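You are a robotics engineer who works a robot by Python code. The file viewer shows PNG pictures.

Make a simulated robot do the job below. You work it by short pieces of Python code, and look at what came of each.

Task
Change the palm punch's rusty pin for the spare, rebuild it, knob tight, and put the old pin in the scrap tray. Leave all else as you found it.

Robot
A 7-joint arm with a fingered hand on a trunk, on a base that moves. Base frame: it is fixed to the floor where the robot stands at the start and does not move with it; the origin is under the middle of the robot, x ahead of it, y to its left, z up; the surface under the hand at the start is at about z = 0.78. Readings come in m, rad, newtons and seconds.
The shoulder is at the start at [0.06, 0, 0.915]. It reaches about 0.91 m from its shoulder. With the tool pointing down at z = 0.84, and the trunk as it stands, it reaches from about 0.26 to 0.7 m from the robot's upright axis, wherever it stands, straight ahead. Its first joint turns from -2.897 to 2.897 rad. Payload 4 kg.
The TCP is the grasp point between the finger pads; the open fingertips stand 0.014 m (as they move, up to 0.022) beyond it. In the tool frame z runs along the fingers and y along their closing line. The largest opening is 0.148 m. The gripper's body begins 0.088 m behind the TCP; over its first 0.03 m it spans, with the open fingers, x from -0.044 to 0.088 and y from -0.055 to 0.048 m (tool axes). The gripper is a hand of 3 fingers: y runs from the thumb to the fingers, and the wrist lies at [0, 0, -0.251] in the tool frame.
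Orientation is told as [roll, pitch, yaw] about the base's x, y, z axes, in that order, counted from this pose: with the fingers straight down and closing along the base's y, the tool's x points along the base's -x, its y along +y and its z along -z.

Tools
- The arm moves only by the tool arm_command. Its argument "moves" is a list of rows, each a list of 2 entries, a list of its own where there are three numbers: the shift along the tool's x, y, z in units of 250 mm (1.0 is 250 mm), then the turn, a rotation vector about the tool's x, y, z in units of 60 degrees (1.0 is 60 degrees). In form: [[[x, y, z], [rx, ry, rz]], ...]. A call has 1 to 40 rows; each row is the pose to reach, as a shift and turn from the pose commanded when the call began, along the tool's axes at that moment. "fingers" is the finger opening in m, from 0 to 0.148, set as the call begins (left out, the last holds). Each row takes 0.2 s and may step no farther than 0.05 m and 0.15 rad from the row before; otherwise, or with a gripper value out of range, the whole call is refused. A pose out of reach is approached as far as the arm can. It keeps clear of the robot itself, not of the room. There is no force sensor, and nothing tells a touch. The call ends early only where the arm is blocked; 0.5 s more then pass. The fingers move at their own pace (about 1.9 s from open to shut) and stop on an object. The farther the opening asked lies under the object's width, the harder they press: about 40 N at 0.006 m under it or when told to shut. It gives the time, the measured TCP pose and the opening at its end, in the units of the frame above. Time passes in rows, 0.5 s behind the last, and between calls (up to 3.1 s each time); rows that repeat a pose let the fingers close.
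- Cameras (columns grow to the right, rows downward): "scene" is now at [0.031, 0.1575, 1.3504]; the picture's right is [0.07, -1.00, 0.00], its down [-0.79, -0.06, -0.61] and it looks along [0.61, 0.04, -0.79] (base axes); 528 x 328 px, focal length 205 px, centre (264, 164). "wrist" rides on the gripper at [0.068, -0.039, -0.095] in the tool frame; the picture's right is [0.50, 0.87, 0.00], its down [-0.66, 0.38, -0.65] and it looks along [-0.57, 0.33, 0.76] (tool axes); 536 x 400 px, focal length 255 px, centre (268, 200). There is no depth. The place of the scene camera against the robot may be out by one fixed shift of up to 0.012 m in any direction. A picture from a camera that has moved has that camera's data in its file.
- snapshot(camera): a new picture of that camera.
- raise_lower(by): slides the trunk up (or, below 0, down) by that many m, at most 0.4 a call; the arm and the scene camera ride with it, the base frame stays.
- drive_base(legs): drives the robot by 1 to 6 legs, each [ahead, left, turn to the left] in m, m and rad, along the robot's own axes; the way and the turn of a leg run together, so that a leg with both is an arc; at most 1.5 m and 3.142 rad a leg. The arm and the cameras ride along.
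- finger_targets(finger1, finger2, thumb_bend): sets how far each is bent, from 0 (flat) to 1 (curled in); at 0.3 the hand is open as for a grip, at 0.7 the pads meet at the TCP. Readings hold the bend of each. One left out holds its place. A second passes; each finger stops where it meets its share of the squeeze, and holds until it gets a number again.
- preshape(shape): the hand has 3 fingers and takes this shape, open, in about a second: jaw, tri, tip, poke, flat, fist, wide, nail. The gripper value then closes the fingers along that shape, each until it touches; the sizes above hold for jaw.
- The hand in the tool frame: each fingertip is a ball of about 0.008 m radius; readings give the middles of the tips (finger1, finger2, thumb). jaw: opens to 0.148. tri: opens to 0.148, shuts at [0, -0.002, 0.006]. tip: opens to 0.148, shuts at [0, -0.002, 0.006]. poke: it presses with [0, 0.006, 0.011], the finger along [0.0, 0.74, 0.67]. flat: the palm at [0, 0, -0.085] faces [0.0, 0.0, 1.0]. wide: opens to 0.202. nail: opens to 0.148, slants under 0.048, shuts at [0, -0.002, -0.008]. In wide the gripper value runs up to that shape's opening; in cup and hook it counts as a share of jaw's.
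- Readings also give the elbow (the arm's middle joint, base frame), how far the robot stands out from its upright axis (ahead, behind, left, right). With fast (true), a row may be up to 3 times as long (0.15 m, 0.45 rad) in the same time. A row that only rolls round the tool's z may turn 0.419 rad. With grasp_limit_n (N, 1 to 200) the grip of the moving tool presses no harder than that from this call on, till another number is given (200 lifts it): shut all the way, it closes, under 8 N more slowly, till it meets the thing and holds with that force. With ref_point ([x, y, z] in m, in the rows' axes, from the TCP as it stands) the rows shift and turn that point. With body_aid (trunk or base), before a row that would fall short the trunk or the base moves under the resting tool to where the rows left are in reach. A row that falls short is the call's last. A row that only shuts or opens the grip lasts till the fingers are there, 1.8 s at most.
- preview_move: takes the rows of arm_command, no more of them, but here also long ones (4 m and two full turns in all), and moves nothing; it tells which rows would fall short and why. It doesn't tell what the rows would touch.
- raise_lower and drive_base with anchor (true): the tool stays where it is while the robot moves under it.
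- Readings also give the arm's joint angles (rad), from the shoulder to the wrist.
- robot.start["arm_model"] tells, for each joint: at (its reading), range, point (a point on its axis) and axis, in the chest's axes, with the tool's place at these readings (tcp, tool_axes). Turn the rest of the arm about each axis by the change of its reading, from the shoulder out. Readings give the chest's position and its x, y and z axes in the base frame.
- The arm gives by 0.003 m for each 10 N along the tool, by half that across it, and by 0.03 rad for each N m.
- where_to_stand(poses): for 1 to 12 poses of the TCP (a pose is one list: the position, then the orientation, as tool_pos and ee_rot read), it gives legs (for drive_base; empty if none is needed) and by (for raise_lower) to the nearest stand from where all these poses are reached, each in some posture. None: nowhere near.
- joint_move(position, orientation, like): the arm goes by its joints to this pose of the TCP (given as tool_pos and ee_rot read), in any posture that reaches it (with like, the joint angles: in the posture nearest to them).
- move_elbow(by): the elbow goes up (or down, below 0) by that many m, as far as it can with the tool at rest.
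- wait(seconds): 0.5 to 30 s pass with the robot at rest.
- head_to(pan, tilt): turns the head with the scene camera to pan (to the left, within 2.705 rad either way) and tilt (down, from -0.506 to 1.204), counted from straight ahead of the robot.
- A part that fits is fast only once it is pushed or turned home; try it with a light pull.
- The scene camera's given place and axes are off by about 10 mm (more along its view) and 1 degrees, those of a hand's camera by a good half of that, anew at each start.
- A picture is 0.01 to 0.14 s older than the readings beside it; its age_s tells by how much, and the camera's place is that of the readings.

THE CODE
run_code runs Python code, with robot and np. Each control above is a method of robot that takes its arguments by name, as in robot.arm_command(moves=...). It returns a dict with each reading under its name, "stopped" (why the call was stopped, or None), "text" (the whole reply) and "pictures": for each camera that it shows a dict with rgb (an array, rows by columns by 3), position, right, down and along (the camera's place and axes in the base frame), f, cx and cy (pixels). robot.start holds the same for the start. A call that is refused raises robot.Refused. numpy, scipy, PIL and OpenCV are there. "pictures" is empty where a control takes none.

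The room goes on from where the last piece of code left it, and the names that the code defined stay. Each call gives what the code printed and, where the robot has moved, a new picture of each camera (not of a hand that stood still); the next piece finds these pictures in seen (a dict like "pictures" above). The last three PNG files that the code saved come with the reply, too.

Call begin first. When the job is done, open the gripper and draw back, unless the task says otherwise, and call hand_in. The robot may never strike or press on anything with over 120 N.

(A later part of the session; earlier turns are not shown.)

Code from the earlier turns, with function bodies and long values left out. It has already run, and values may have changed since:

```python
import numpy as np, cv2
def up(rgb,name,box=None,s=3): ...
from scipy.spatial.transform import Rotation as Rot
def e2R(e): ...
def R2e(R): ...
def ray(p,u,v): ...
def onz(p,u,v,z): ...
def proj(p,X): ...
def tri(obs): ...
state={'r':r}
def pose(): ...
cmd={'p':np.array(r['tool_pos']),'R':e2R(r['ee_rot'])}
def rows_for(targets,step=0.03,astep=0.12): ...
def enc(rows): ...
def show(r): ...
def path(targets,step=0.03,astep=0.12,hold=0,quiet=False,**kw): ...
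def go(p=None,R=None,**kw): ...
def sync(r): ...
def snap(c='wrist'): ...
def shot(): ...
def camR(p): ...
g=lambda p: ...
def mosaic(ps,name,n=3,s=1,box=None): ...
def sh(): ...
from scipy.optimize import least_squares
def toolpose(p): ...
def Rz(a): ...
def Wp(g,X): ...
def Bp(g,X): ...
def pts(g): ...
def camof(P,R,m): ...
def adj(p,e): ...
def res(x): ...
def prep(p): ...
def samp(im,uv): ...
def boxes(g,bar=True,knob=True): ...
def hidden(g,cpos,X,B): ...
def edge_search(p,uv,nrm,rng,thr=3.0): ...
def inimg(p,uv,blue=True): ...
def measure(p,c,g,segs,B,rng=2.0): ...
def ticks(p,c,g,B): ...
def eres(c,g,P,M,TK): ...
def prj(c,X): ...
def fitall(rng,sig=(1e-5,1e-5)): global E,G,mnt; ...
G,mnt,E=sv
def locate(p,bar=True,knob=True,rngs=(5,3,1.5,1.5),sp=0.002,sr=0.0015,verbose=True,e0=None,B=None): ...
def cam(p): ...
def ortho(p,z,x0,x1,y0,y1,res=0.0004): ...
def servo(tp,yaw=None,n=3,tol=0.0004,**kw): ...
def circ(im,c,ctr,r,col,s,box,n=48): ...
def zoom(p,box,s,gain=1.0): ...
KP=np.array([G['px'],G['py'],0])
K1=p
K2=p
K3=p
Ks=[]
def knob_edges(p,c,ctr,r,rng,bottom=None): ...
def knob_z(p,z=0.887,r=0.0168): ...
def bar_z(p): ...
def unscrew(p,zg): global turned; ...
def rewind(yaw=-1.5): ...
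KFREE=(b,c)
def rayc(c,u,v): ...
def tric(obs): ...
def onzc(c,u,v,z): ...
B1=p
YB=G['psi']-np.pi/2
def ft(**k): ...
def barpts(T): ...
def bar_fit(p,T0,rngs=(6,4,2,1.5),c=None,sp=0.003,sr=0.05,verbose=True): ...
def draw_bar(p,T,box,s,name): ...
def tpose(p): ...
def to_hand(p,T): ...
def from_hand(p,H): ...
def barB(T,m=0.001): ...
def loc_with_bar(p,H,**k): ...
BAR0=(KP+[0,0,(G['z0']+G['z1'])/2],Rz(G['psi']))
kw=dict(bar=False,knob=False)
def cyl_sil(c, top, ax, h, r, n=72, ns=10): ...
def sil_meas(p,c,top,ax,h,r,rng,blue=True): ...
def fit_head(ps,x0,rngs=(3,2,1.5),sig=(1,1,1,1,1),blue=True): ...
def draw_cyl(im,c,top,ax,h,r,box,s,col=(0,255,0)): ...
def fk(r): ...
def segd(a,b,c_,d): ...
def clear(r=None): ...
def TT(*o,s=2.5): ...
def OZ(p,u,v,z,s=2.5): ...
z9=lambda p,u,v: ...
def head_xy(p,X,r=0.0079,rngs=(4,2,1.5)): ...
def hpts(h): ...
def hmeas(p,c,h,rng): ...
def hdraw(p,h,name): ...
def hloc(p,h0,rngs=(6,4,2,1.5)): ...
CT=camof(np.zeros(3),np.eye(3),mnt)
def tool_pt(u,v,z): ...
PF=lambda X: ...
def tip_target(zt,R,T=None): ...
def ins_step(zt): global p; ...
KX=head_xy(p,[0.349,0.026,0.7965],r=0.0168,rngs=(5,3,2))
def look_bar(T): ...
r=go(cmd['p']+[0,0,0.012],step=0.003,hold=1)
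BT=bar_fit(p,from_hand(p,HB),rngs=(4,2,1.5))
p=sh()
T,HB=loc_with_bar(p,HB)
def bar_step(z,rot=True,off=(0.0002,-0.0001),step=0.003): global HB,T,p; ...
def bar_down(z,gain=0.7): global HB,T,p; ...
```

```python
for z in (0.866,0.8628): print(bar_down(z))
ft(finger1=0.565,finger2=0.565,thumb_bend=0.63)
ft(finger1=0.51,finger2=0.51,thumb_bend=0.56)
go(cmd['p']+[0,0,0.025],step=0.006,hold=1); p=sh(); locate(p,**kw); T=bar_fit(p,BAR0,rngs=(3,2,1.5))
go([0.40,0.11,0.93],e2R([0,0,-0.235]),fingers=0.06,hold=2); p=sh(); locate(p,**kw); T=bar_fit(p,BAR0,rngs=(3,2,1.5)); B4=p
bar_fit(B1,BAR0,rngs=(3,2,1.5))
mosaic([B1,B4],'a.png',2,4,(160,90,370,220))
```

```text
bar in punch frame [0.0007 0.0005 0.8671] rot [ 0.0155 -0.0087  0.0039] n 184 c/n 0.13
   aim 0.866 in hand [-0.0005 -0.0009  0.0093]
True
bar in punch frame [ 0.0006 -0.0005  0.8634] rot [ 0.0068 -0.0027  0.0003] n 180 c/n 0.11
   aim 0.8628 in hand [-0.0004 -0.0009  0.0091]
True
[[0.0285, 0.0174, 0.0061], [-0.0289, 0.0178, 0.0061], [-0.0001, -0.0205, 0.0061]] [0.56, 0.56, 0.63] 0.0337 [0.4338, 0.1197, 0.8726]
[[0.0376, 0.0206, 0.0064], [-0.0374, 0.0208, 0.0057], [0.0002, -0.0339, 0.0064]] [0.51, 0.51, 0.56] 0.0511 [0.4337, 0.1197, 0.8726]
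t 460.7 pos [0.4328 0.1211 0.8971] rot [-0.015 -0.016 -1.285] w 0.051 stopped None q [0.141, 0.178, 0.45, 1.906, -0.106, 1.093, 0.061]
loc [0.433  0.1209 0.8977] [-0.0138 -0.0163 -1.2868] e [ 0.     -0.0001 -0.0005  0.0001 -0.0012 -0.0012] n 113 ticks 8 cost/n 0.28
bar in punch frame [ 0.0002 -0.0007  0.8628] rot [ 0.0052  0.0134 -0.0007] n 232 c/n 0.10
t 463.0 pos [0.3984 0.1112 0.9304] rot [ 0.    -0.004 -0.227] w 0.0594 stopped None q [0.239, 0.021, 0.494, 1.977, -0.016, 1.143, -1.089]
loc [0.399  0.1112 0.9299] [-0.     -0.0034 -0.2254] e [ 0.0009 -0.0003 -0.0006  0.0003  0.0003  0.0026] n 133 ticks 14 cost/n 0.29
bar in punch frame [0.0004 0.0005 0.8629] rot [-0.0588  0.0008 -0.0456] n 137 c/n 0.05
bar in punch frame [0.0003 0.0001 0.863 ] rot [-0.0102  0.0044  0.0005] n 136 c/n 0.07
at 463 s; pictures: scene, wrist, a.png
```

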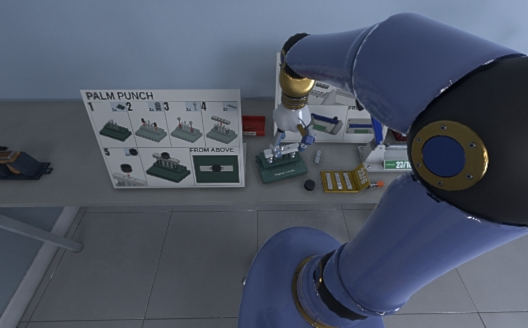

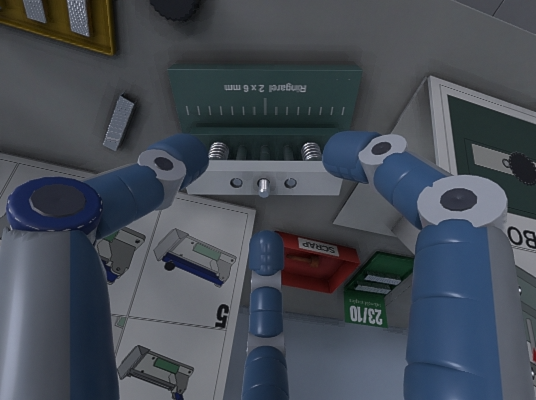

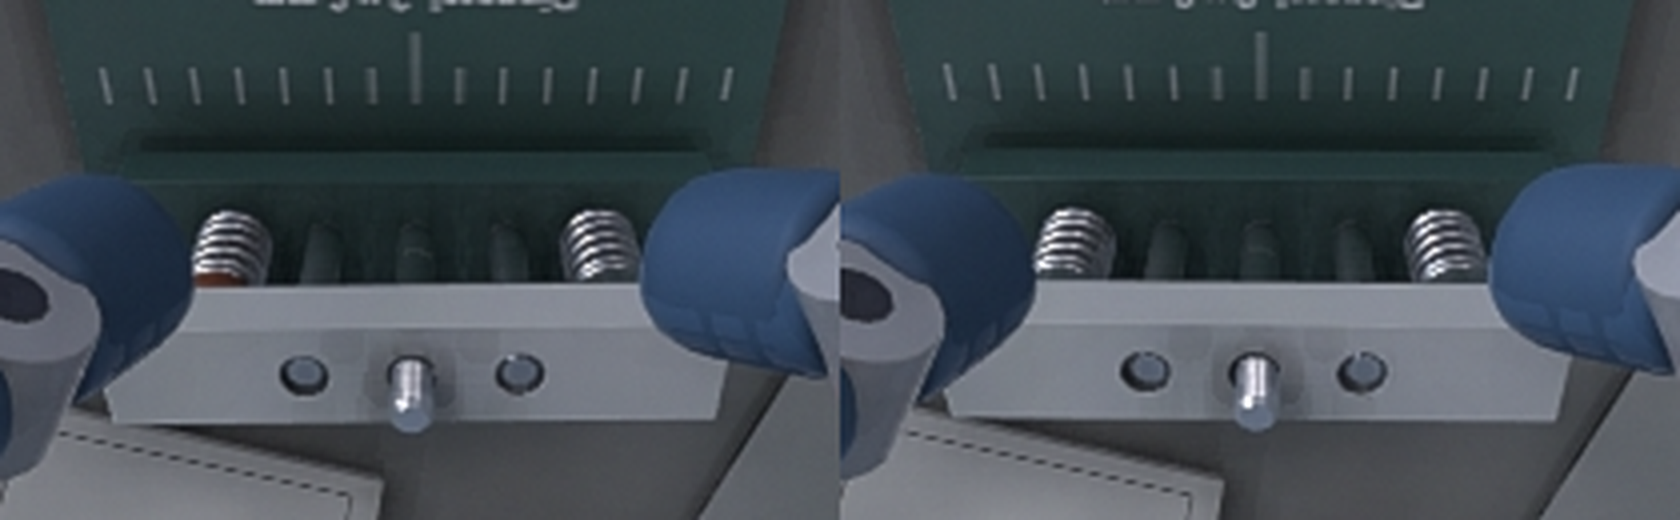

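```python
cmd['p']=p['LP'].copy(); cmd['R']=p['LR'].copy()
go([KX[0],KX[1],0.92],e2R([0,0,0.8]),fingers=0.048); go([KX[0],KX[1],0.83],hold=2); p=sh(); KX=head_xy(p,KX,r=0.0168,rngs=(5,3,2)); print(KX,p['P'],R2e(p['R']))
for z in (0.81,0.7965):
    cmd['p']=p['P'].copy(); go([KX[0],KX[1],z],step=0.006,hold=2); p=sh(); KX=head_xy(p,KX,r=0.0168,rngs=(4,3,2)); print(KX,KX-p['P'])
box=np.array([190,110,350,260]); im=zoom(p,box,7,1.5); circ(im,cam(p),KX,0.0168,(255,0,0),7,box); up(im,'a.png',None,1)
```

```text
t 465.2 pos [0.3474 0.0287 0.9183] rot [-0.001 -0.002  0.797] w 0.0474 stopped None q [0.291, -0.155, 0.274, 2.187, 0.049, 1.103, -2.416]
t 466.3 pos [0.348  0.0295 0.8286] rot [-0.002 -0.001  0.793] w 0.0474 stopped None q [0.272, -0.003, 0.288, 2.354, 0.0, 0.791, -2.354]
[0.3473 0.0275 0.7965] [0.3469 0.0302 0.8291] [-0.0017  0.0002  0.7936]
t 467.8 pos [0.3478 0.0263 0.8116] rot [-0.002 -0.001  0.793] w 0.0474 stopped None q [0.274, 0.044, 0.283, 2.375, -0.021, 0.723, -2.347]
[0.3466 0.0276 0.7965] [-0.0012  0.0014 -0.0145]
t 468.9 pos [0.3471 0.0273 0.7953] rot [-0.002 -0.001  0.793] w 0.0474 stopped None q [0.267, 0.082, 0.283, 2.398, -0.04, 0.665, -2.325]
[0.3471 0.0286 0.7965] [-0.0001  0.0006  0.0013]
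at 469 s; pictures: scene, wrist, a.png
```

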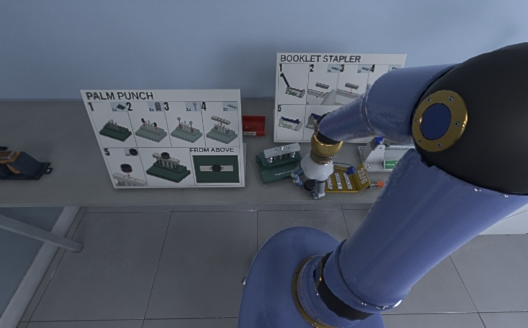

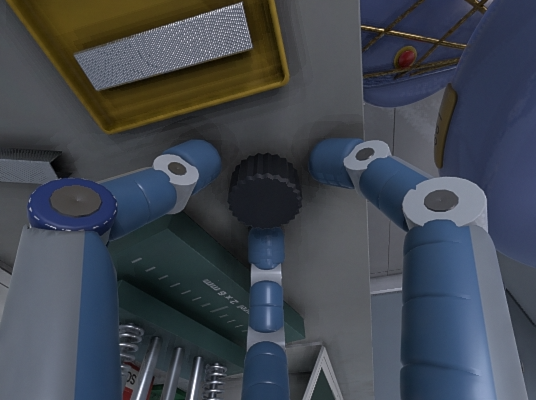

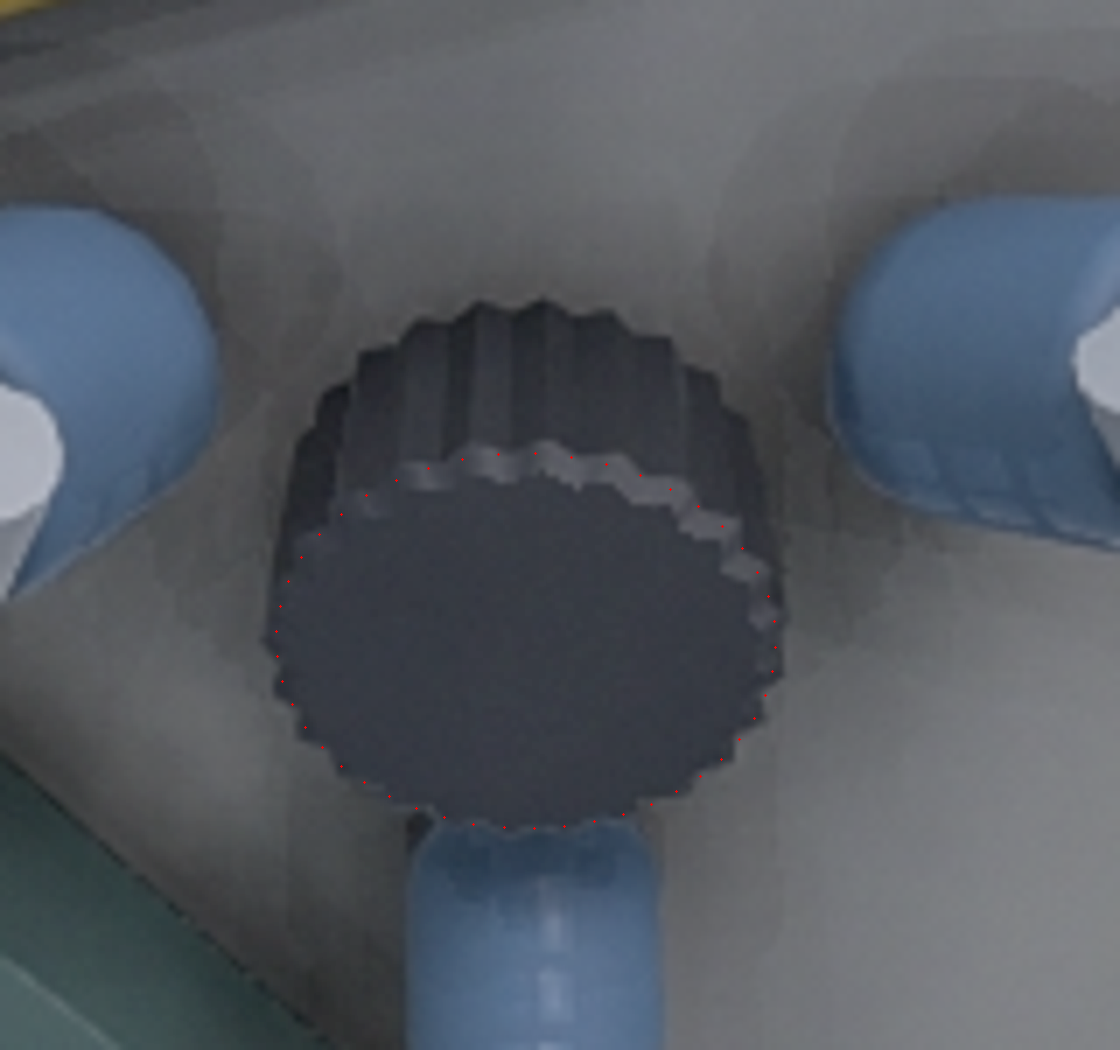

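```python
go(cmd['p']+[0,0.0004,0.0008],hold=1)
r=go(fingers=0.02,grasp_limit_n=20,hold=5); print(r['fingertips'])
go(cmd['p']+[0,0,0.02],step=0.005); go(cmd['p']*[1,1,0]+[0,0,0.935],step=0.025)
YK=1.3
go(KP+[0,0,0.93],e2R([0,0,YK]),step=0.02,hold=2); p=sh(); locate(p,knob=False); KA=p
def knob_hand(p,x0=(0,0,0),r=0.0170,hk=0.0158):
    prep(p); x=np.array(x0,float); ax=np.array([0,0,-1.]); f_=p['fl']
    for rng in (4,3,2):
        uv=prj(CT,cyl_sil(CT,x,ax,hk,r,n=160)); t=np.roll(uv,-1,0)-np.roll(uv,1,0); n=np.stack([-t[:,1],t[:,0]],1); n/=np.linalg.norm(n,axis=1)[:,None]+1e-9
        q,ok,st=edge_search(p,uv,n,rng); ctr=prj(CT,x)
        ok&=(uv[:,1]>ctr[1]+3)|((np.abs(uv[:,0]-ctr[0])<15)&(uv[:,1]<ctr[1]))
        s=least_squares(lambda y:np.r_[((prj(CT,cyl_sil(CT,y,ax,hk,r,n=160))-q)*n).sum(1)[ok],(y[2]-x0[2])/0.002],x,loss='soft_l1',f_scale=0.5,x_scale=0.001); x=s.x
    return x
for q_ in (K2,K3,Ks[0],Ks[2],KFREE[0]):
    x=knob_hand(q_); print('ref',x,PF(q_['LP']+q_['LR']@x))
KH_=knob_hand(p); print('now',KH_,PF(p['LP']+p['LR']@KH_))
mosaic([Ks[2],KFREE[0],p],'a.png',3,5,(212,140,322,240))
```

```text
t 469.4 pos [0.3478 0.0269 0.7961] rot [-0.002 -0.001  0.793] w 0.0474 stopped None q [0.267, 0.08, 0.284, 2.396, -0.038, 0.667, -2.327]
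t 471.4 pos [0.3478 0.0269 0.7959] rot [-0.002 -0.001  0.793] w 0.0275 stopped None q [0.267, 0.08, 0.283, 2.396, -0.038, 0.667, -2.327]
[[0.019, 0.0116, 0.0053], [-0.0194, 0.0108, 0.0052], [0.0006, -0.0185, 0.0052]]
t 472.6 pos [0.346  0.028  0.8161] rot [-0.002 -0.001  0.793] w 0.0275 stopped None q [0.271, 0.028, 0.283, 2.374, -0.014, 0.74, -2.349]
t 474.1 pos [0.3468 0.0287 0.9348] rot [-0.004 -0.003  0.793] w 0.0277 stopped None q [0.346, -0.176, 0.319, 2.155, 0.058, 1.152, -2.426]
t 476.0 pos [0.4345 0.1203 0.9299] rot [0.003 0.007 1.29 ] w 0.0277 stopped None q [0.175, 0.143, 0.469, 1.847, -0.073, 1.176, -2.546]
loc [0.4334 0.1224 0.9303] [0.006  0.0107 1.2919] e [-0.0004  0.0017  0.0001 -0.0029  0.003   0.0026] n 166 ticks 10 cost/n 0.27
ref [ 0.001  -0.0011 -0.0025] [-0.0001  0.0011  0.888 ]
ref [ 0.0012 -0.0014 -0.0032] [-0.0006  0.0013  0.8885]
ref [ 0.0025 -0.0016 -0.0028] [-0.0016  0.0003  0.8889]
ref [ 0.001  -0.002  -0.0028] [ 0.     -0.0016  0.8893]
ref [ 0.0024  0.0003 -0.0029] [-0.0002 -0.001   0.8958]
now [ 0.0025  0.002  -0.0035] [-0.0013  0.0011  0.9338]
at 476 s; pictures: scene, wrist, a.png
```

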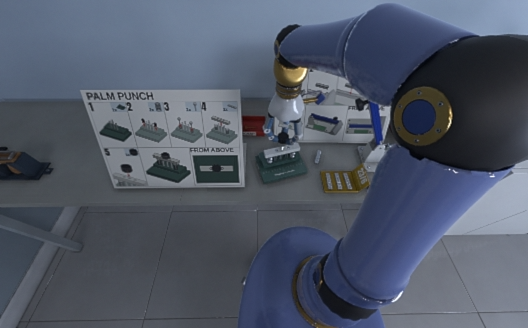

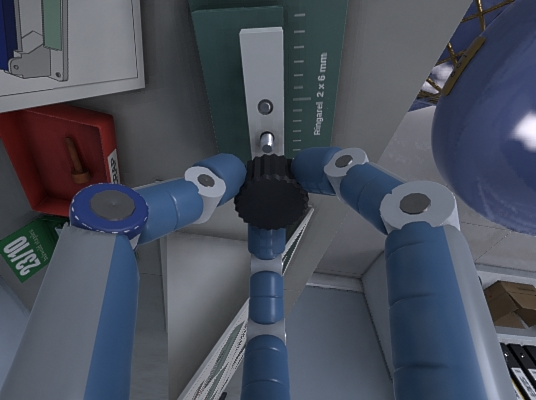

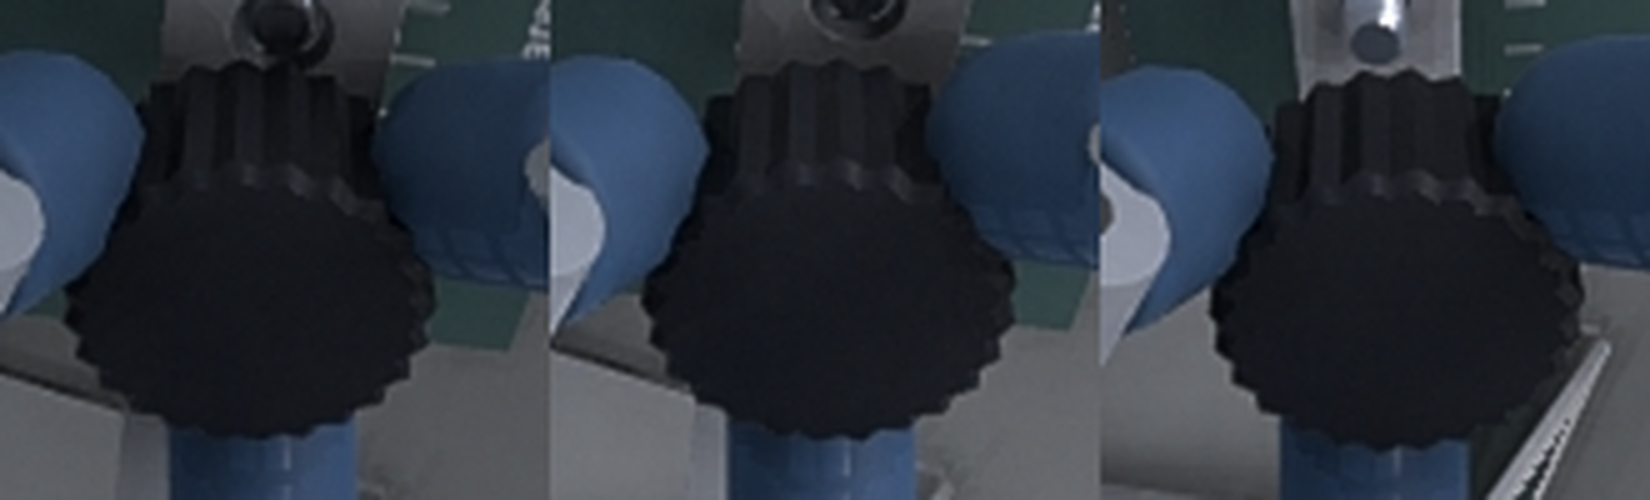

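```python
refs=[K2,K3,Ks[0],Ks[1],Ks[2]]
for r_,hk in ((0.0170,0.0158),(0.0173,0.0158),(0.0175,0.016),(0.0177,0.016)):
    o=[]
    for q_ in refs:
        x=knob_hand(q_,r=r_,hk=hk); o.append(np.r_[(x-q_['LR'].T@(KP-q_['LP']))[:2],(q_['LP']+q_['LR']@x)[2]])
    print(r_,hk,np.mean(o,0),np.std(o,0),knob_hand(p,r=r_,hk=hk),'corr',knob_hand(p,r=r_,hk=hk)[:2]-np.mean(o,0)[:2])
print(state['r']['fingertips'])
```

```text
0.017 0.0158 [-0.0002 -0.0008  0.8886] [0.002  0.001  0.0004] [ 0.0025  0.002  -0.0035] corr [0.0027 0.0028]
0.0173 0.0158 [-0.0011 -0.0003  0.8874] [0.0019 0.001  0.0005] [ 0.0016  0.0026 -0.0022] corr [0.0027 0.0029]
0.0175 0.016 [-0.0019  0.0001  0.8863] [0.0019 0.001  0.0004] [ 0.0008  0.003  -0.0012] corr [0.0027 0.0029]
0.0177 0.016 [-0.0025  0.0004  0.8855] [0.0019 0.001  0.0005] [ 0.0002  0.0034 -0.0004] corr [0.0027 0.003 ]
[[0.0195, 0.0112, 0.0048], [-0.0183, 0.0109, 0.0051], [0.0006, -0.0185, 0.0052]]
at 476 s; pictures: none, as the robot has not moved
```

```python
for r_,hk in ((0.0170,0.0158),(0.0173,0.0158),(0.0175,0.016)):
    o=[]
    for q_ in refs:
        x=knob_hand(q_,r=r_,hk=hk); o.append(np.r_[(x-q_['LR'].T@(KP+[0,0,0.887]-q_['LP']))[:2],(q_['LP']+q_['LR']@x)[2]])
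    print(r_,hk,np.mean(o,0),np.std(o,0),knob_hand(p,r=r_,hk=hk),'corr',knob_hand(p,r=r_,hk=hk)[:2]-np.mean(o,0)[:2])
kh=lambda p: knob_hand(p,r=0.0174,hk=0.016)
KH_=kh(p); cmd['p']=p['LP'].copy(); cmd['R']=Rot.from_matrix([p['LR'],p['R']]).mean().as_matrix()
YK=0.2; Rk=e2R([0,0,YK])
go(KP+[0,0,0.92]-Rk@KH_,Rk,hold=2); p=sh(); locate(p,knob=False)
def knob_step(z,gain=0.8,step=0.002,hold=1):
    global p,KH_
    X=p['LP']+p['LR']@KH_; d=KP+[0,0,z]-X; d[:2]*=gain
    r=go(cmd['p']+d,step=step,hold=hold,quiet=True); p=sh(); locate(p,knob=False,verbose=False,rngs=(3,1.5,1.5)); KH_=kh(p)
    X=p['LP']+p['LR']@KH_; print('aim',z,'knob top',PF(X),'in hand',KH_,'rot',R2e(p['LR']),r['width']); return X
knob_step(0.908,1,0.006,2); knob_step(0.902,1,0.003,2)
up(p['rgb'],'a.png',(170,90,370,240),6)
```

```text
0.017 0.0158 [ 0.0013 -0.0005  0.8886] [0.0002 0.0001 0.0004] [ 0.0025  0.002  -0.0035] corr [0.0012 0.0024]
0.0173 0.0158 [0.0004 0.     0.8874] [0.0002 0.0001 0.0005] [ 0.0016  0.0026 -0.0022] corr [0.0012 0.0025]
0.0175 0.016 [-0.0004  0.0004  0.8863] [0.0002 0.0001 0.0004] [ 0.0008  0.003  -0.0012] corr [0.0012 0.0026]
t 478.5 pos [0.4335 0.116  0.9188] rot [ 0.007 -0.008  0.199] w 0.0276 stopped None q [0.105, 0.134, 0.367, 1.89, -0.047, 1.121, -1.497]
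loc [0.4337 0.1157 0.9181] [ 0.0048 -0.007   0.1999] e [ 0.0004 -0.0002 -0.0004 -0.0021  0.0003  0.0002] n 209 ticks 14 cost/n 0.19
aim 0.908 knob top [-0.0003 -0.0004  0.908 ] in hand [ 0.0015  0.0027 -0.002 ] rot [ 0.0025 -0.0072  0.2013] 0.0276
aim 0.902 knob top [ 0.0004 -0.0002  0.9029] in hand [ 0.0011  0.0028 -0.0017] rot [ 0.0023 -0.0064  0.2006] 0.0276
at 481 s; pictures: scene, wrist, a.png
```

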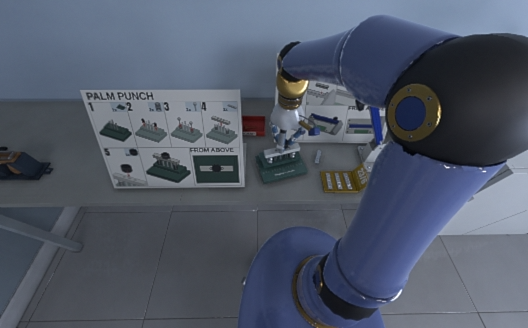

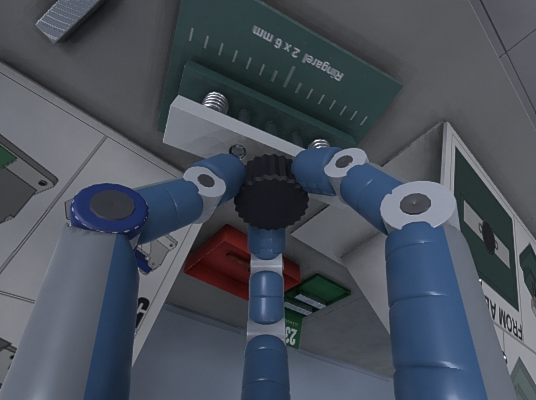

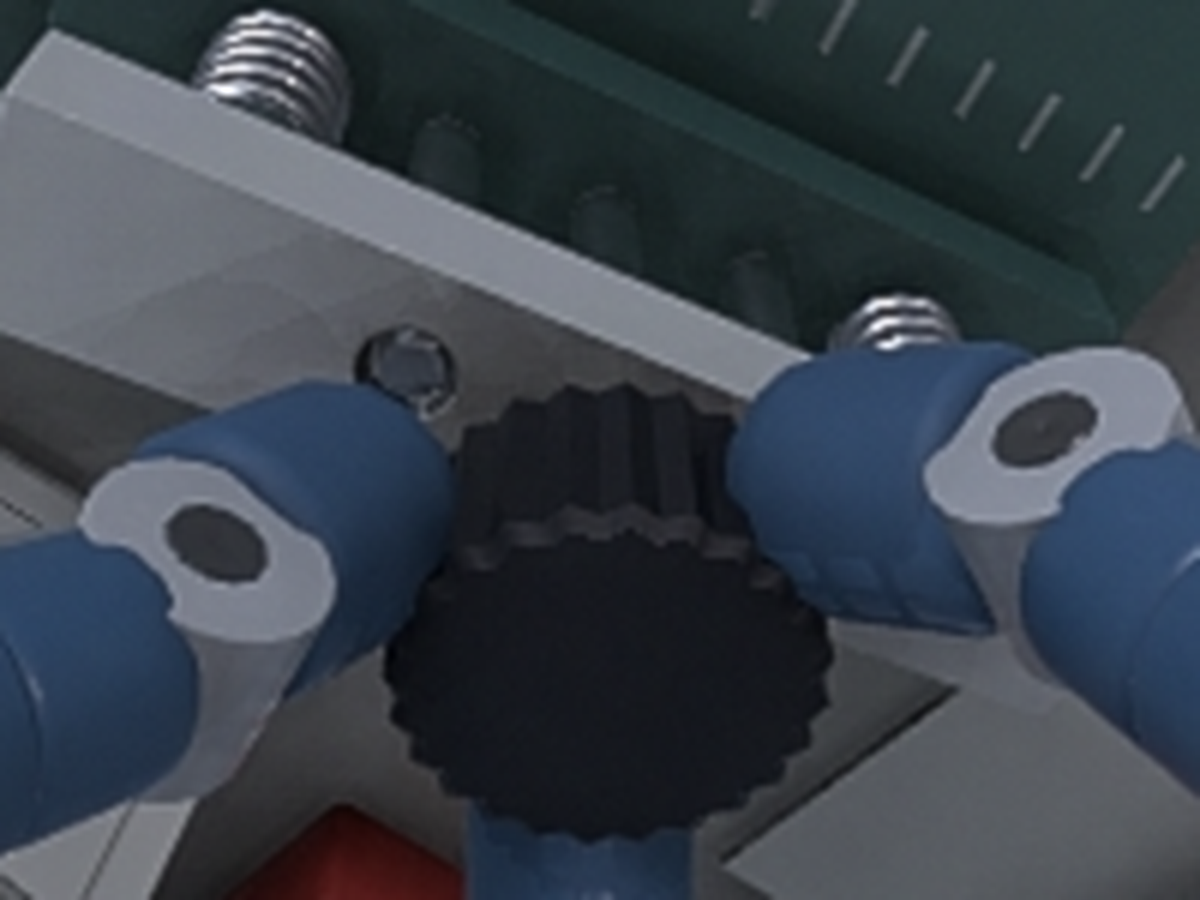

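```python
for z in (0.8995,0.8965,0.8935,0.891):
    X=knob_step(z,0.6)
    if X[2]-z>0.0016: print('resists'); break
print(state['r']['fingertips'])
```

```text
aim 0.8995 knob top [0.0001 0.0004 0.8999] in hand [ 0.0019  0.0025 -0.0024] rot [ 0.0021 -0.0073  0.2018] 0.0276
aim 0.8965 knob top [ 0.0003 -0.0002  0.8952] in hand [ 0.0012  0.0029 -0.0018] rot [ 0.0022 -0.0064  0.2004] 0.0268
aim 0.8935 knob top [0.0005 0.0001 0.8937] in hand [ 0.0011  0.0029 -0.0018] rot [ 0.0026 -0.0072  0.201 ] 0.0273
aim 0.891 knob top [0.0001 0.0005 0.8915] in hand [ 0.0012  0.0032 -0.0017] rot [ 0.0031 -0.0056  0.2008] 0.0273
[[0.0184, 0.0118, 0.005], [-0.0183, 0.0109, 0.0051], [0.0006, -0.0185, 0.0052]]
at 485 s; pictures: scene, wrist
```

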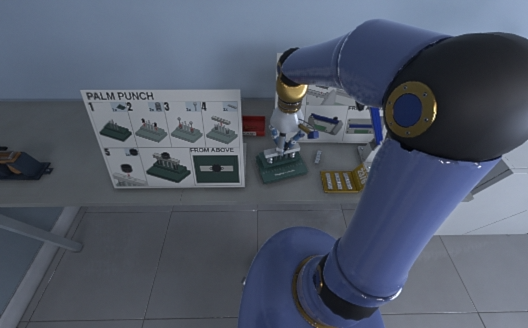

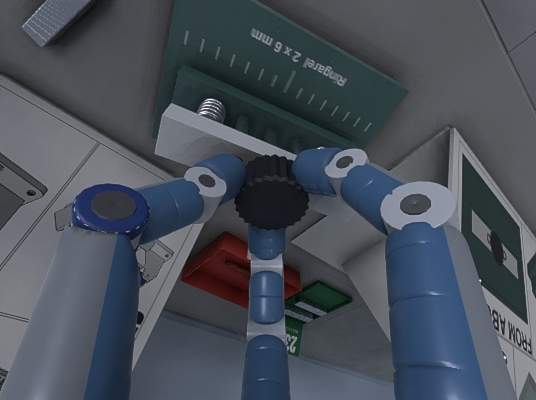

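```python
X=knob_step(0.8902,0.5)
def turn_about(dyaw,off,dz=0.0,astep=0.1,**k):
    n=int(np.ceil(abs(dyaw)/astep)); P0,R0_=cmd['p'].copy(),cmd['R'].copy(); ax=P0+R0_@off; tg=[]
    for i in range(1,n+1):
        R=R0_@Rot.from_rotvec([0,0,-dyaw*i/n]).as_matrix(); tg.append((ax+[0,0,dz*i/n]-R@off,R))
    return path(tg,astep=astep+0.01,**k)
r=turn_about(-1.7,KH_*[1,1,0],dz=-0.0003,hold=1); screwed=1.7
p=sh(); locate(p,knob=False); KH_=kh(p); X1=p['LP']+p['LR']@KH_; print(PF(X1),KH_)
go(cmd['p']+[0,0,0.004],hold=3); p=sh(); locate(p,knob=False); KH_=kh(p); X2=p['LP']+p['LR']@KH_; print(PF(X2),KH_)
go(cmd['p']-[0,0,0.003],hold=1)
```

```text
aim 0.8902 knob top [0.0002 0.0005 0.8914] in hand [ 0.0014  0.0032 -0.002 ] rot [ 0.0028 -0.0051  0.2002] 0.0274
t 490.3 pos [0.4296 0.1191 0.8893] rot [ 0.012  0.003 -1.491] w 0.0277 stopped None q [-0.063, 0.15, 0.199, 1.958, -0.033, 1.026, 0.19]
loc [0.4291 0.1186 0.8892] [ 0.0113 -0.0003 -1.4922] e [-0.0009  0.0002 -0.0004 -0.0037 -0.0011 -0.0012] n 179 ticks 7 cost/n 0.31
[-0.      0.0002  0.8909] [ 0.0013  0.0033 -0.0017]
t 491.6 pos [0.43   0.1181 0.8896] rot [ 0.01   0.001 -1.491] w 0.0274 stopped None q [-0.063, 0.148, 0.199, 1.958, -0.033, 1.03, 0.188]
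loc [0.4288 0.1186 0.89  ] [ 0.0107 -0.0016 -1.4923] e [-0.0007 -0.0002  0.0003 -0.004  -0.0014 -0.002 ] n 175 ticks 7 cost/n 0.31
[0.     0.0003 0.8911] [ 0.0014  0.0036 -0.0011]
t 492.5 pos [0.4301 0.1181 0.8892] rot [ 0.01   0.003 -1.491] w 0.0275 stopped None q [-0.063, 0.148, 0.199, 1.958, -0.033, 1.028, 0.188]
at 492 s; pictures: scene, wrist
```

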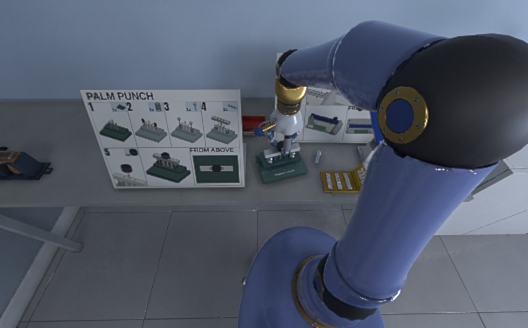

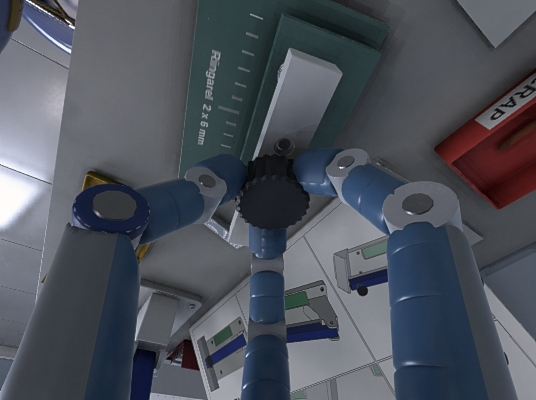

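```python
def regrip(yaw,force=22,ymeas=-1.5):
    global p
    go(fingers=0.055,hold=3,quiet=True); go(cmd['p']*[1,1,0]+[0,0,0.913],quiet=True,hold=1)
    q=sh(); locate(q,bar=False,verbose=False); kz=knob_z(q,0.889); print('knob z %.4f bar %.4f'%(kz,bar_z(q)),'yaw err %.4f'%q['e'][5],'e',q['e'][:3])
    cmd['p']=q['LP'].copy(); cmd['R']=Rot.from_matrix([cmd['R'],q['R']]).mean().as_matrix()
    go(KP+[0,0,0.913],e2R([0,0,0.0]),astep=0.14,quiet=True); go(R=e2R([0,0,yaw]),astep=0.3,quiet=True,hold=1)
    zg=0.8862+(kz-0.8874)
    q=sh(); locate(q,knob=True,verbose=False); cmd['p']=0.5*(q['LP']+q['P'])
    go(KP+[0,0,zg+0.002],step=0.01,quiet=True,hold=1); q=sh(); locate(q,verbose=False); cmd['p']=0.5*(q['LP']+q['P']); go(KP+[0,0,zg],quiet=True)
    r=go(fingers=0.02,grasp_limit_n=force,hold=3,quiet=True); p=sh(); locate(p,verbose=False); k=kh(p); print('grip',r['width'],p['LP'],R2e(p['LR']),'in hand',k)
    return k
def stroke(yaw0=1.3,dy=-2.8):
    global screwed,p
    k=regrip(yaw0); a=p
    r=turn_about(dy,k*[1,1,0],dz=dy*0.0002,astep=0.14,hold=1); screwed-=dy
    p=sh(); locate(p,verbose=False); print('screwed',screwed,'knob top',PF(p['LP']+p['LR']@kh(p)),'yaw err %.4f'%p['e'][5]); return a,p
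for i in range(4): a,b=stroke()
mosaic([a,b],'a.png',2,5,(212,140,322,240))
```

```text
knob z 0.8922 bar 0.8713 yaw err -0.0041 e [-0.0003 -0.0001 -0.0003]
grip 0.0284 [0.4322 0.121  0.8897] [0.0001 0.0036 1.3033] in hand [ 0.0003  0.     -0.0011]
t 507.1 pos [0.4327 0.119  0.8894] rot [ 0.001  0.002 -1.5  ] w 0.0276 stopped None q [-0.127, 0.164, 0.129, 1.937, -0.021, 1.042, 0.187]
screwed 4.5 knob top [-0.      0.0003  0.8907] yaw err 0.0011
knob z 0.8912 bar 0.8712 yaw err -0.0031 e [-0.0002  0.0002 -0.0001]
grip 0.0299 [0.4327 0.1212 0.8896] [0.0027 0.0034 1.303 ] in hand [ 0.0009  0.0001 -0.0008]
t 522.1 pos [0.4319 0.1179 0.8895] rot [-0.003  0.003 -1.502] w 0.0306 stopped None q [-0.166, 0.162, 0.082, 1.939, -0.01, 1.042, 0.176]
screwed 7.3 knob top [0.0001 0.0002 0.89  ] yaw err -0.0007
knob z 0.8910 bar 0.8712 yaw err -0.0045 e [-0.0005 -0.0005  0.0002]
grip 0.0314 [0.4318 0.1208 0.8886] [0.0057 0.0094 1.3014] in hand [-0.     -0.0004 -0.0013]
t 537.5 pos [0.4335 0.1206 0.8896] rot [-0.005  0.    -1.498] w 0.0319 stopped None q [-0.204, 0.168, 0.051, 1.934, -0.009, 1.044, 0.178]
screwed 10.1 knob top [0.0001 0.0003 0.8893] yaw err -0.0024
knob z 0.8904 bar 0.8714 yaw err -0.0016 e [ 0.0001 -0.0002 -0.    ]
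grip 0.0317 [0.433  0.1203 0.8879] [0.002  0.0045 1.3015] in hand [ 0.0002  0.0008 -0.0017]
t 552.9 pos [0.4318 0.1196 0.8875] rot [ 0.001  0.    -1.502] w 0.0318 stopped None q [-0.225, 0.161, 0.021, 1.946, -0.005, 1.035, 0.175]
screwed 12.899999999999999 knob top [0.0002 0.0002 0.8887] yaw err 0.0003
at 553 s; pictures: scene, wrist, a.png
```

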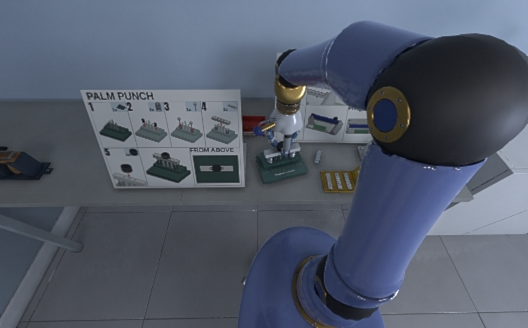

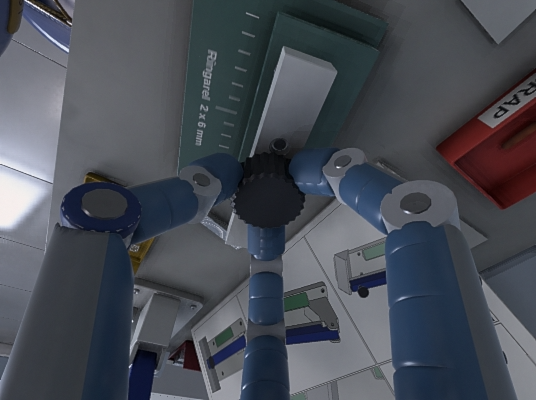

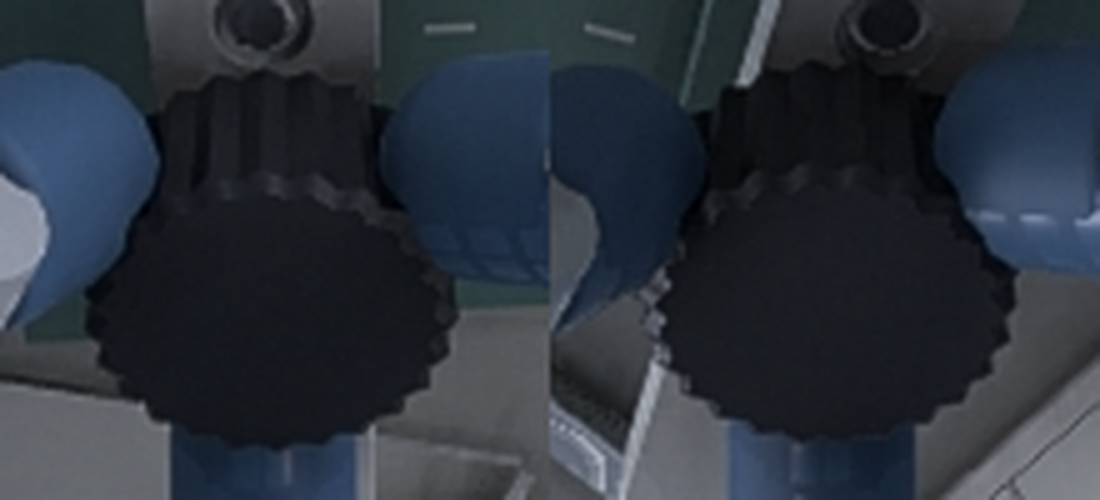

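```python
for i in range(3): a,b=stroke()
mosaic([a,b],'a.png',2,5,(212,140,322,240))
```

```text
knob z 0.8898 bar 0.8715 yaw err -0.0042 e [-0.0005  0.0001 -0.0003]
grip 0.0294 [0.4324 0.1202 0.8882] [0.0014 0.0048 1.299 ] in hand [-0.0001  0.0002 -0.0008]
t 567.7 pos [0.4327 0.1202 0.8875] rot [ 0.004  0.    -1.505] w 0.0301 stopped None q [-0.246, 0.162, 0.003, 1.944, -0.002, 1.031, 0.18]
screwed 15.7 knob top [-0.0001  0.0006  0.8888] yaw err 0.0003
knob z 0.8893 bar 0.8715 yaw err -0.0040 e [-0.0005 -0.0001 -0.0001]
grip 0.0311 [0.4327 0.1207 0.8873] [0.0031 0.0093 1.3   ] in hand [ 0.0001  0.0003 -0.0011]
t 583.3 pos [0.4331 0.1187 0.8871] rot [-0.005  0.005 -1.495] w 0.0311 stopped None q [-0.26, 0.168, -0.019, 1.937, 0.007, 1.042, 0.155]
screwed 18.5 knob top [0.0003 0.0001 0.8875] yaw err -0.0028
knob z 0.8886 bar 0.8711 yaw err -0.0036 e [-0.0003  0.0004 -0.0006]
grip 0.0313 [0.4324 0.12   0.8865] [0.0024 0.0089 1.3003] in hand [-0.0004  0.0002 -0.0014]
t 598.3 pos [0.4327 0.1199 0.8855] rot [-0.005  0.    -1.501] w 0.0311 stopped None q [-0.346, 0.169, -0.106, 1.937, 0.023, 1.04, 0.15]
screwed 21.3 knob top [0.     0.0008 0.8879] yaw err 0.0018
at 598 s; pictures: scene, wrist, a.png
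```

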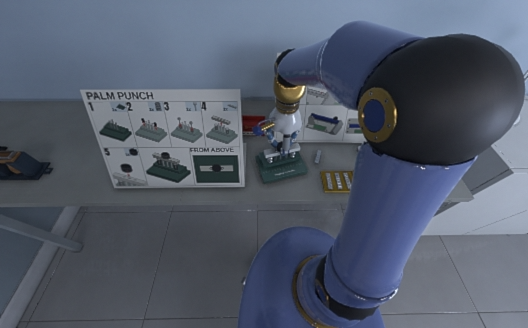

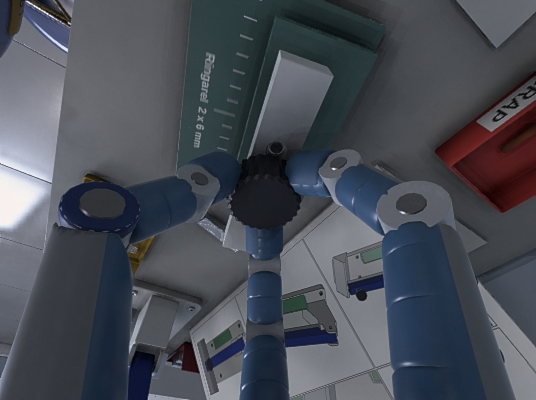

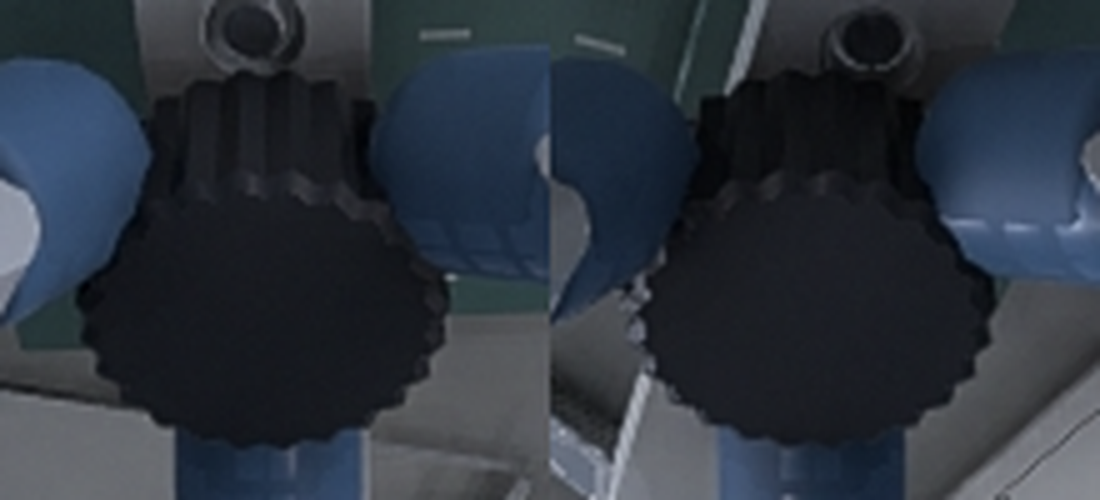

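```python
def knurl(p,N=24,x=None):
    prep(p); x=kh(p) if x is None else x; im=np.asarray(p['rgb']).astype(np.float32)
    v=x[:2]-CT[0][:2]; a0=np.arctan2(v[1],v[0]); tot=0;out=[]
    for rng_,dz in ((np.linspace(-1.35,-0.45,60),0),(np.linspace(0.45,1.35,60),0),(np.linspace(-0.4,0.4,60),0),(np.pi+np.linspace(-0.45,0.45,60),0.016)):
        a=a0+rng_; U=np.stack([np.cos(a),np.sin(a),0*a],1)
        s=np.mean([samp(im,prj(CT,x+[0,0,dz]+r*U)).mean(-1) for r in np.linspace(0.0162,0.018,5)],0)
        s=s-np.polyval(np.polyfit(rng_,s,2),rng_); s/=s.std()+1e-6; z=(-s*np.exp(1j*N*a)*np.hanning(60)).sum()/np.hanning(60).sum(); tot+=z; out.append(z)
    return np.angle(tot)/N,abs(tot)/4
for N in range(20,30): print(N,np.round([knurl(q_,N)[1] for q_ in (a,b,K2,K3,Ks[0])],2))
print([np.round(knurl(q_)[0],3) for q_ in (a,b,K1,K2,K3,*Ks)])
```

```text
20 [0.14 0.14 0.08 0.09 0.08]
21 [0.32 0.21 0.12 0.28 0.3 ]
22 [0.05 0.1  0.07 0.1  0.14]
23 [0.19 0.1  0.14 0.11 0.1 ]
24 [0.57 0.39 0.47 0.62 0.64]
25 [0.35 0.35 0.47 0.34 0.27]
26 [0.46 0.43 0.36 0.36 0.34]
27 [0.16 0.06 0.07 0.19 0.26]
28 [0.05 0.14 0.1  0.07 0.06]
29 [0.24 0.29 0.18 0.15 0.14]
[np.float64(-0.113), np.float64(-0.111), np.float64(-0.05), np.float64(-0.049), np.float64(-0.006), np.float64(0.117), np.float64(-0.106), np.float64(-0.048)]
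at 598 s; pictures: none, as the robot has not moved
```

```python
def careful(k,dy,n,stop_slip=0.05):
    global p,screwed
    ph0=knurl(p)[0]; slip=0; e0=p['e'][5]; log=[]
    for i in range(n):
        r=turn_about(dy,k*[1,1,0],dz=dy*0.0002,astep=0.07,hold=1,quiet=True); screwed-=dy
        p=sh(); locate(p,verbose=False,sr=0.003); x=kh(p); ph,q=knurl(p,x=x); d=(ph-ph0+np.pi/24)%(np.pi/12)-np.pi/24; slip+=d; ph0=ph; log.append(p)
        print('screwed %.2f slip %.3f (q %.2f) punch yaw %.4f'%(screwed,slip,q,p['e'][5]),'top %.4f'%(p['LP']+p['LR']@x)[2],'yaw cmd/meas %.3f %.3f'%(R2e(cmd['R'])[2],R2e(p['R'])[2]),r['fingertips'])
        if abs(slip)>stop_slip or abs(p['e'][5])>0.025 or r['stopped']: break
    return log
k=regrip(1.3,force=25)
lg=careful(k,-0.2,14,0.08)
```

```text
knob z 0.8879 bar 0.8713 yaw err -0.0046 e [-0.0001 -0.0006  0.0002]
grip 0.0286 [0.4319 0.1215 0.8856] [0.002  0.007  1.2992] in hand [ 0.0008 -0.0006 -0.0016]
screwed 21.50 slip -0.001 (q 0.51) punch yaw 0.0026 top 0.8875 yaw cmd/meas 1.100 1.099 [[0.018, 0.011, 0.0045], [-0.0167, 0.011, 0.0052], [0.0001, -0.0205, 0.0048]]
screwed 21.70 slip 0.007 (q 0.58) punch yaw 0.0049 top 0.8872 yaw cmd/meas 0.900 0.902 [[0.018, 0.011, 0.0045], [-0.0167, 0.011, 0.0052], [0.0001, -0.0205, 0.0048]]
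screwed 21.90 slip 0.006 (q 0.65) punch yaw 0.0036 top 0.8870 yaw cmd/meas 0.700 0.702 [[0.018, 0.011, 0.0045], [-0.0181, 0.0103, 0.0053], [0.0001, -0.0205, 0.0048]]
screwed 22.10 slip 0.017 (q 0.71) punch yaw 0.0014 top 0.8874 yaw cmd/meas 0.500 0.498 [[0.018, 0.011, 0.0045], [-0.0181, 0.0103, 0.0053], [0.0001, -0.0205, 0.0048]]
screwed 22.30 slip 0.015 (q 0.68) punch yaw -0.0019 top 0.8869 yaw cmd/meas 0.300 0.301 [[0.018, 0.011, 0.0045], [-0.0181, 0.0103, 0.0053], [0.0001, -0.0205, 0.0048]]
screwed 22.50 slip 0.006 (q 0.69) punch yaw -0.0016 top 0.8867 yaw cmd/meas 0.100 0.103 [[0.0174, 0.0095, 0.0056], [-0.0178, 0.01, 0.0055], [0.0001, -0.0205, 0.0048]]
screwed 22.70 slip 0.010 (q 0.62) punch yaw -0.0034 top 0.8868 yaw cmd/meas -0.100 -0.096 [[0.0174, 0.0095, 0.0056], [-0.018, 0.0098, 0.006], [0.0001, -0.0205, 0.0048]]
screwed 22.90 slip 0.020 (q 0.69) punch yaw 0.0017 top 0.8871 yaw cmd/meas -0.300 -0.298 [[0.0174, 0.0095, 0.0056], [-0.018, 0.0098, 0.006], [0.0001, -0.0205, 0.0048]]
screwed 23.10 slip 0.018 (q 0.69) punch yaw 0.0016 top 0.8868 yaw cmd/meas -0.500 -0.499 [[0.0174, 0.0095, 0.0056], [-0.018, 0.0098, 0.006], [0.0001, -0.0205, 0.0048]]
screwed 23.30 slip 0.023 (q 0.54) punch yaw 0.0006 top 0.8871 yaw cmd/meas -0.700 -0.698 [[0.0174, 0.0095, 0.0056], [-0.018, 0.0098, 0.006], [0.0001, -0.0205, 0.0048]]
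screwed 23.50 slip 0.017 (q 0.55) punch yaw -0.0020 top 0.8868 yaw cmd/meas -0.900 -0.898 [[0.0174, 0.0095, 0.0056], [-0.018, 0.0098, 0.006], [0.0, -0.0222, 0.0044]]
screwed 23.70 slip 0.016 (q 0.60) punch yaw -0.0003 top 0.8863 yaw cmd/meas -1.100 -1.102 [[0.0174, 0.0095, 0.0056], [-0.018, 0.0098, 0.006], [-0.0002, -0.0217, 0.0053]]
screwed 23.90 slip 0.003 (q 0.44) punch yaw -0.0019 top 0.8864 yaw cmd/meas -1.300 -1.301 [[0.0174, 0.0095, 0.0056], [-0.018, 0.0098, 0.006], [-0.0002, -0.0217, 0.0053]]
screwed 24.10 slip 0.004 (q 0.36) punch yaw 0.0004 top 0.8871 yaw cmd/meas -1.500 -1.498 [[0.0174, 0.0095, 0.0056], [-0.018, 0.0098, 0.006], [-0.0002, -0.0219, 0.0051]]
at 622 s; pictures: scene, wrist
```

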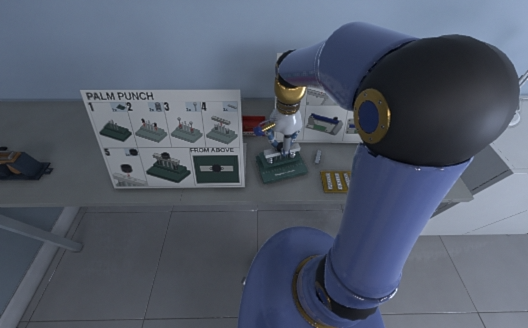

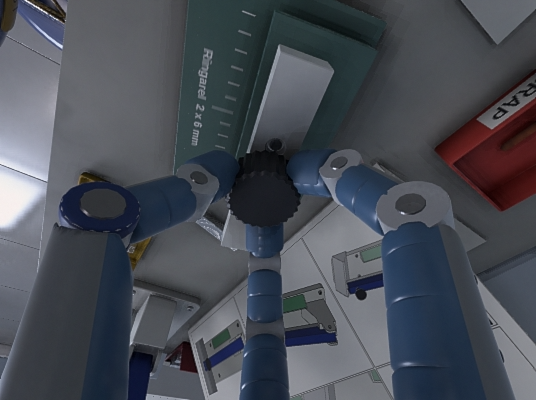

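```python
k=regrip(1.0,force=30)
lg=careful(k,-0.1,22,0.09)
mosaic(lg[-3:],'a.png',3,5,(212,140,322,240))
```

```text
knob z 0.8877 bar 0.8715 yaw err -0.0043 e [0.0001 0.0004 0.0005]
grip 0.0306 [0.432  0.1203 0.8857] [0.0002 0.0049 0.9988] in hand [ 0.     -0.0003 -0.0017]
screwed 24.20 slip -0.077 (q 0.62) punch yaw 0.0051 top 0.8872 yaw cmd/meas 0.900 0.896 [[0.0193, 0.0094, 0.0046], [-0.0163, 0.0114, 0.0057], [0.0004, -0.0197, 0.0047]]
screwed 24.30 slip -0.096 (q 0.61) punch yaw 0.0060 top 0.8867 yaw cmd/meas 0.800 0.800 [[0.0193, 0.0094, 0.0046], [-0.0163, 0.0114, 0.0057], [0.0004, -0.0197, 0.0047]]
at 634 s; pictures: scene, wrist, a.png
```

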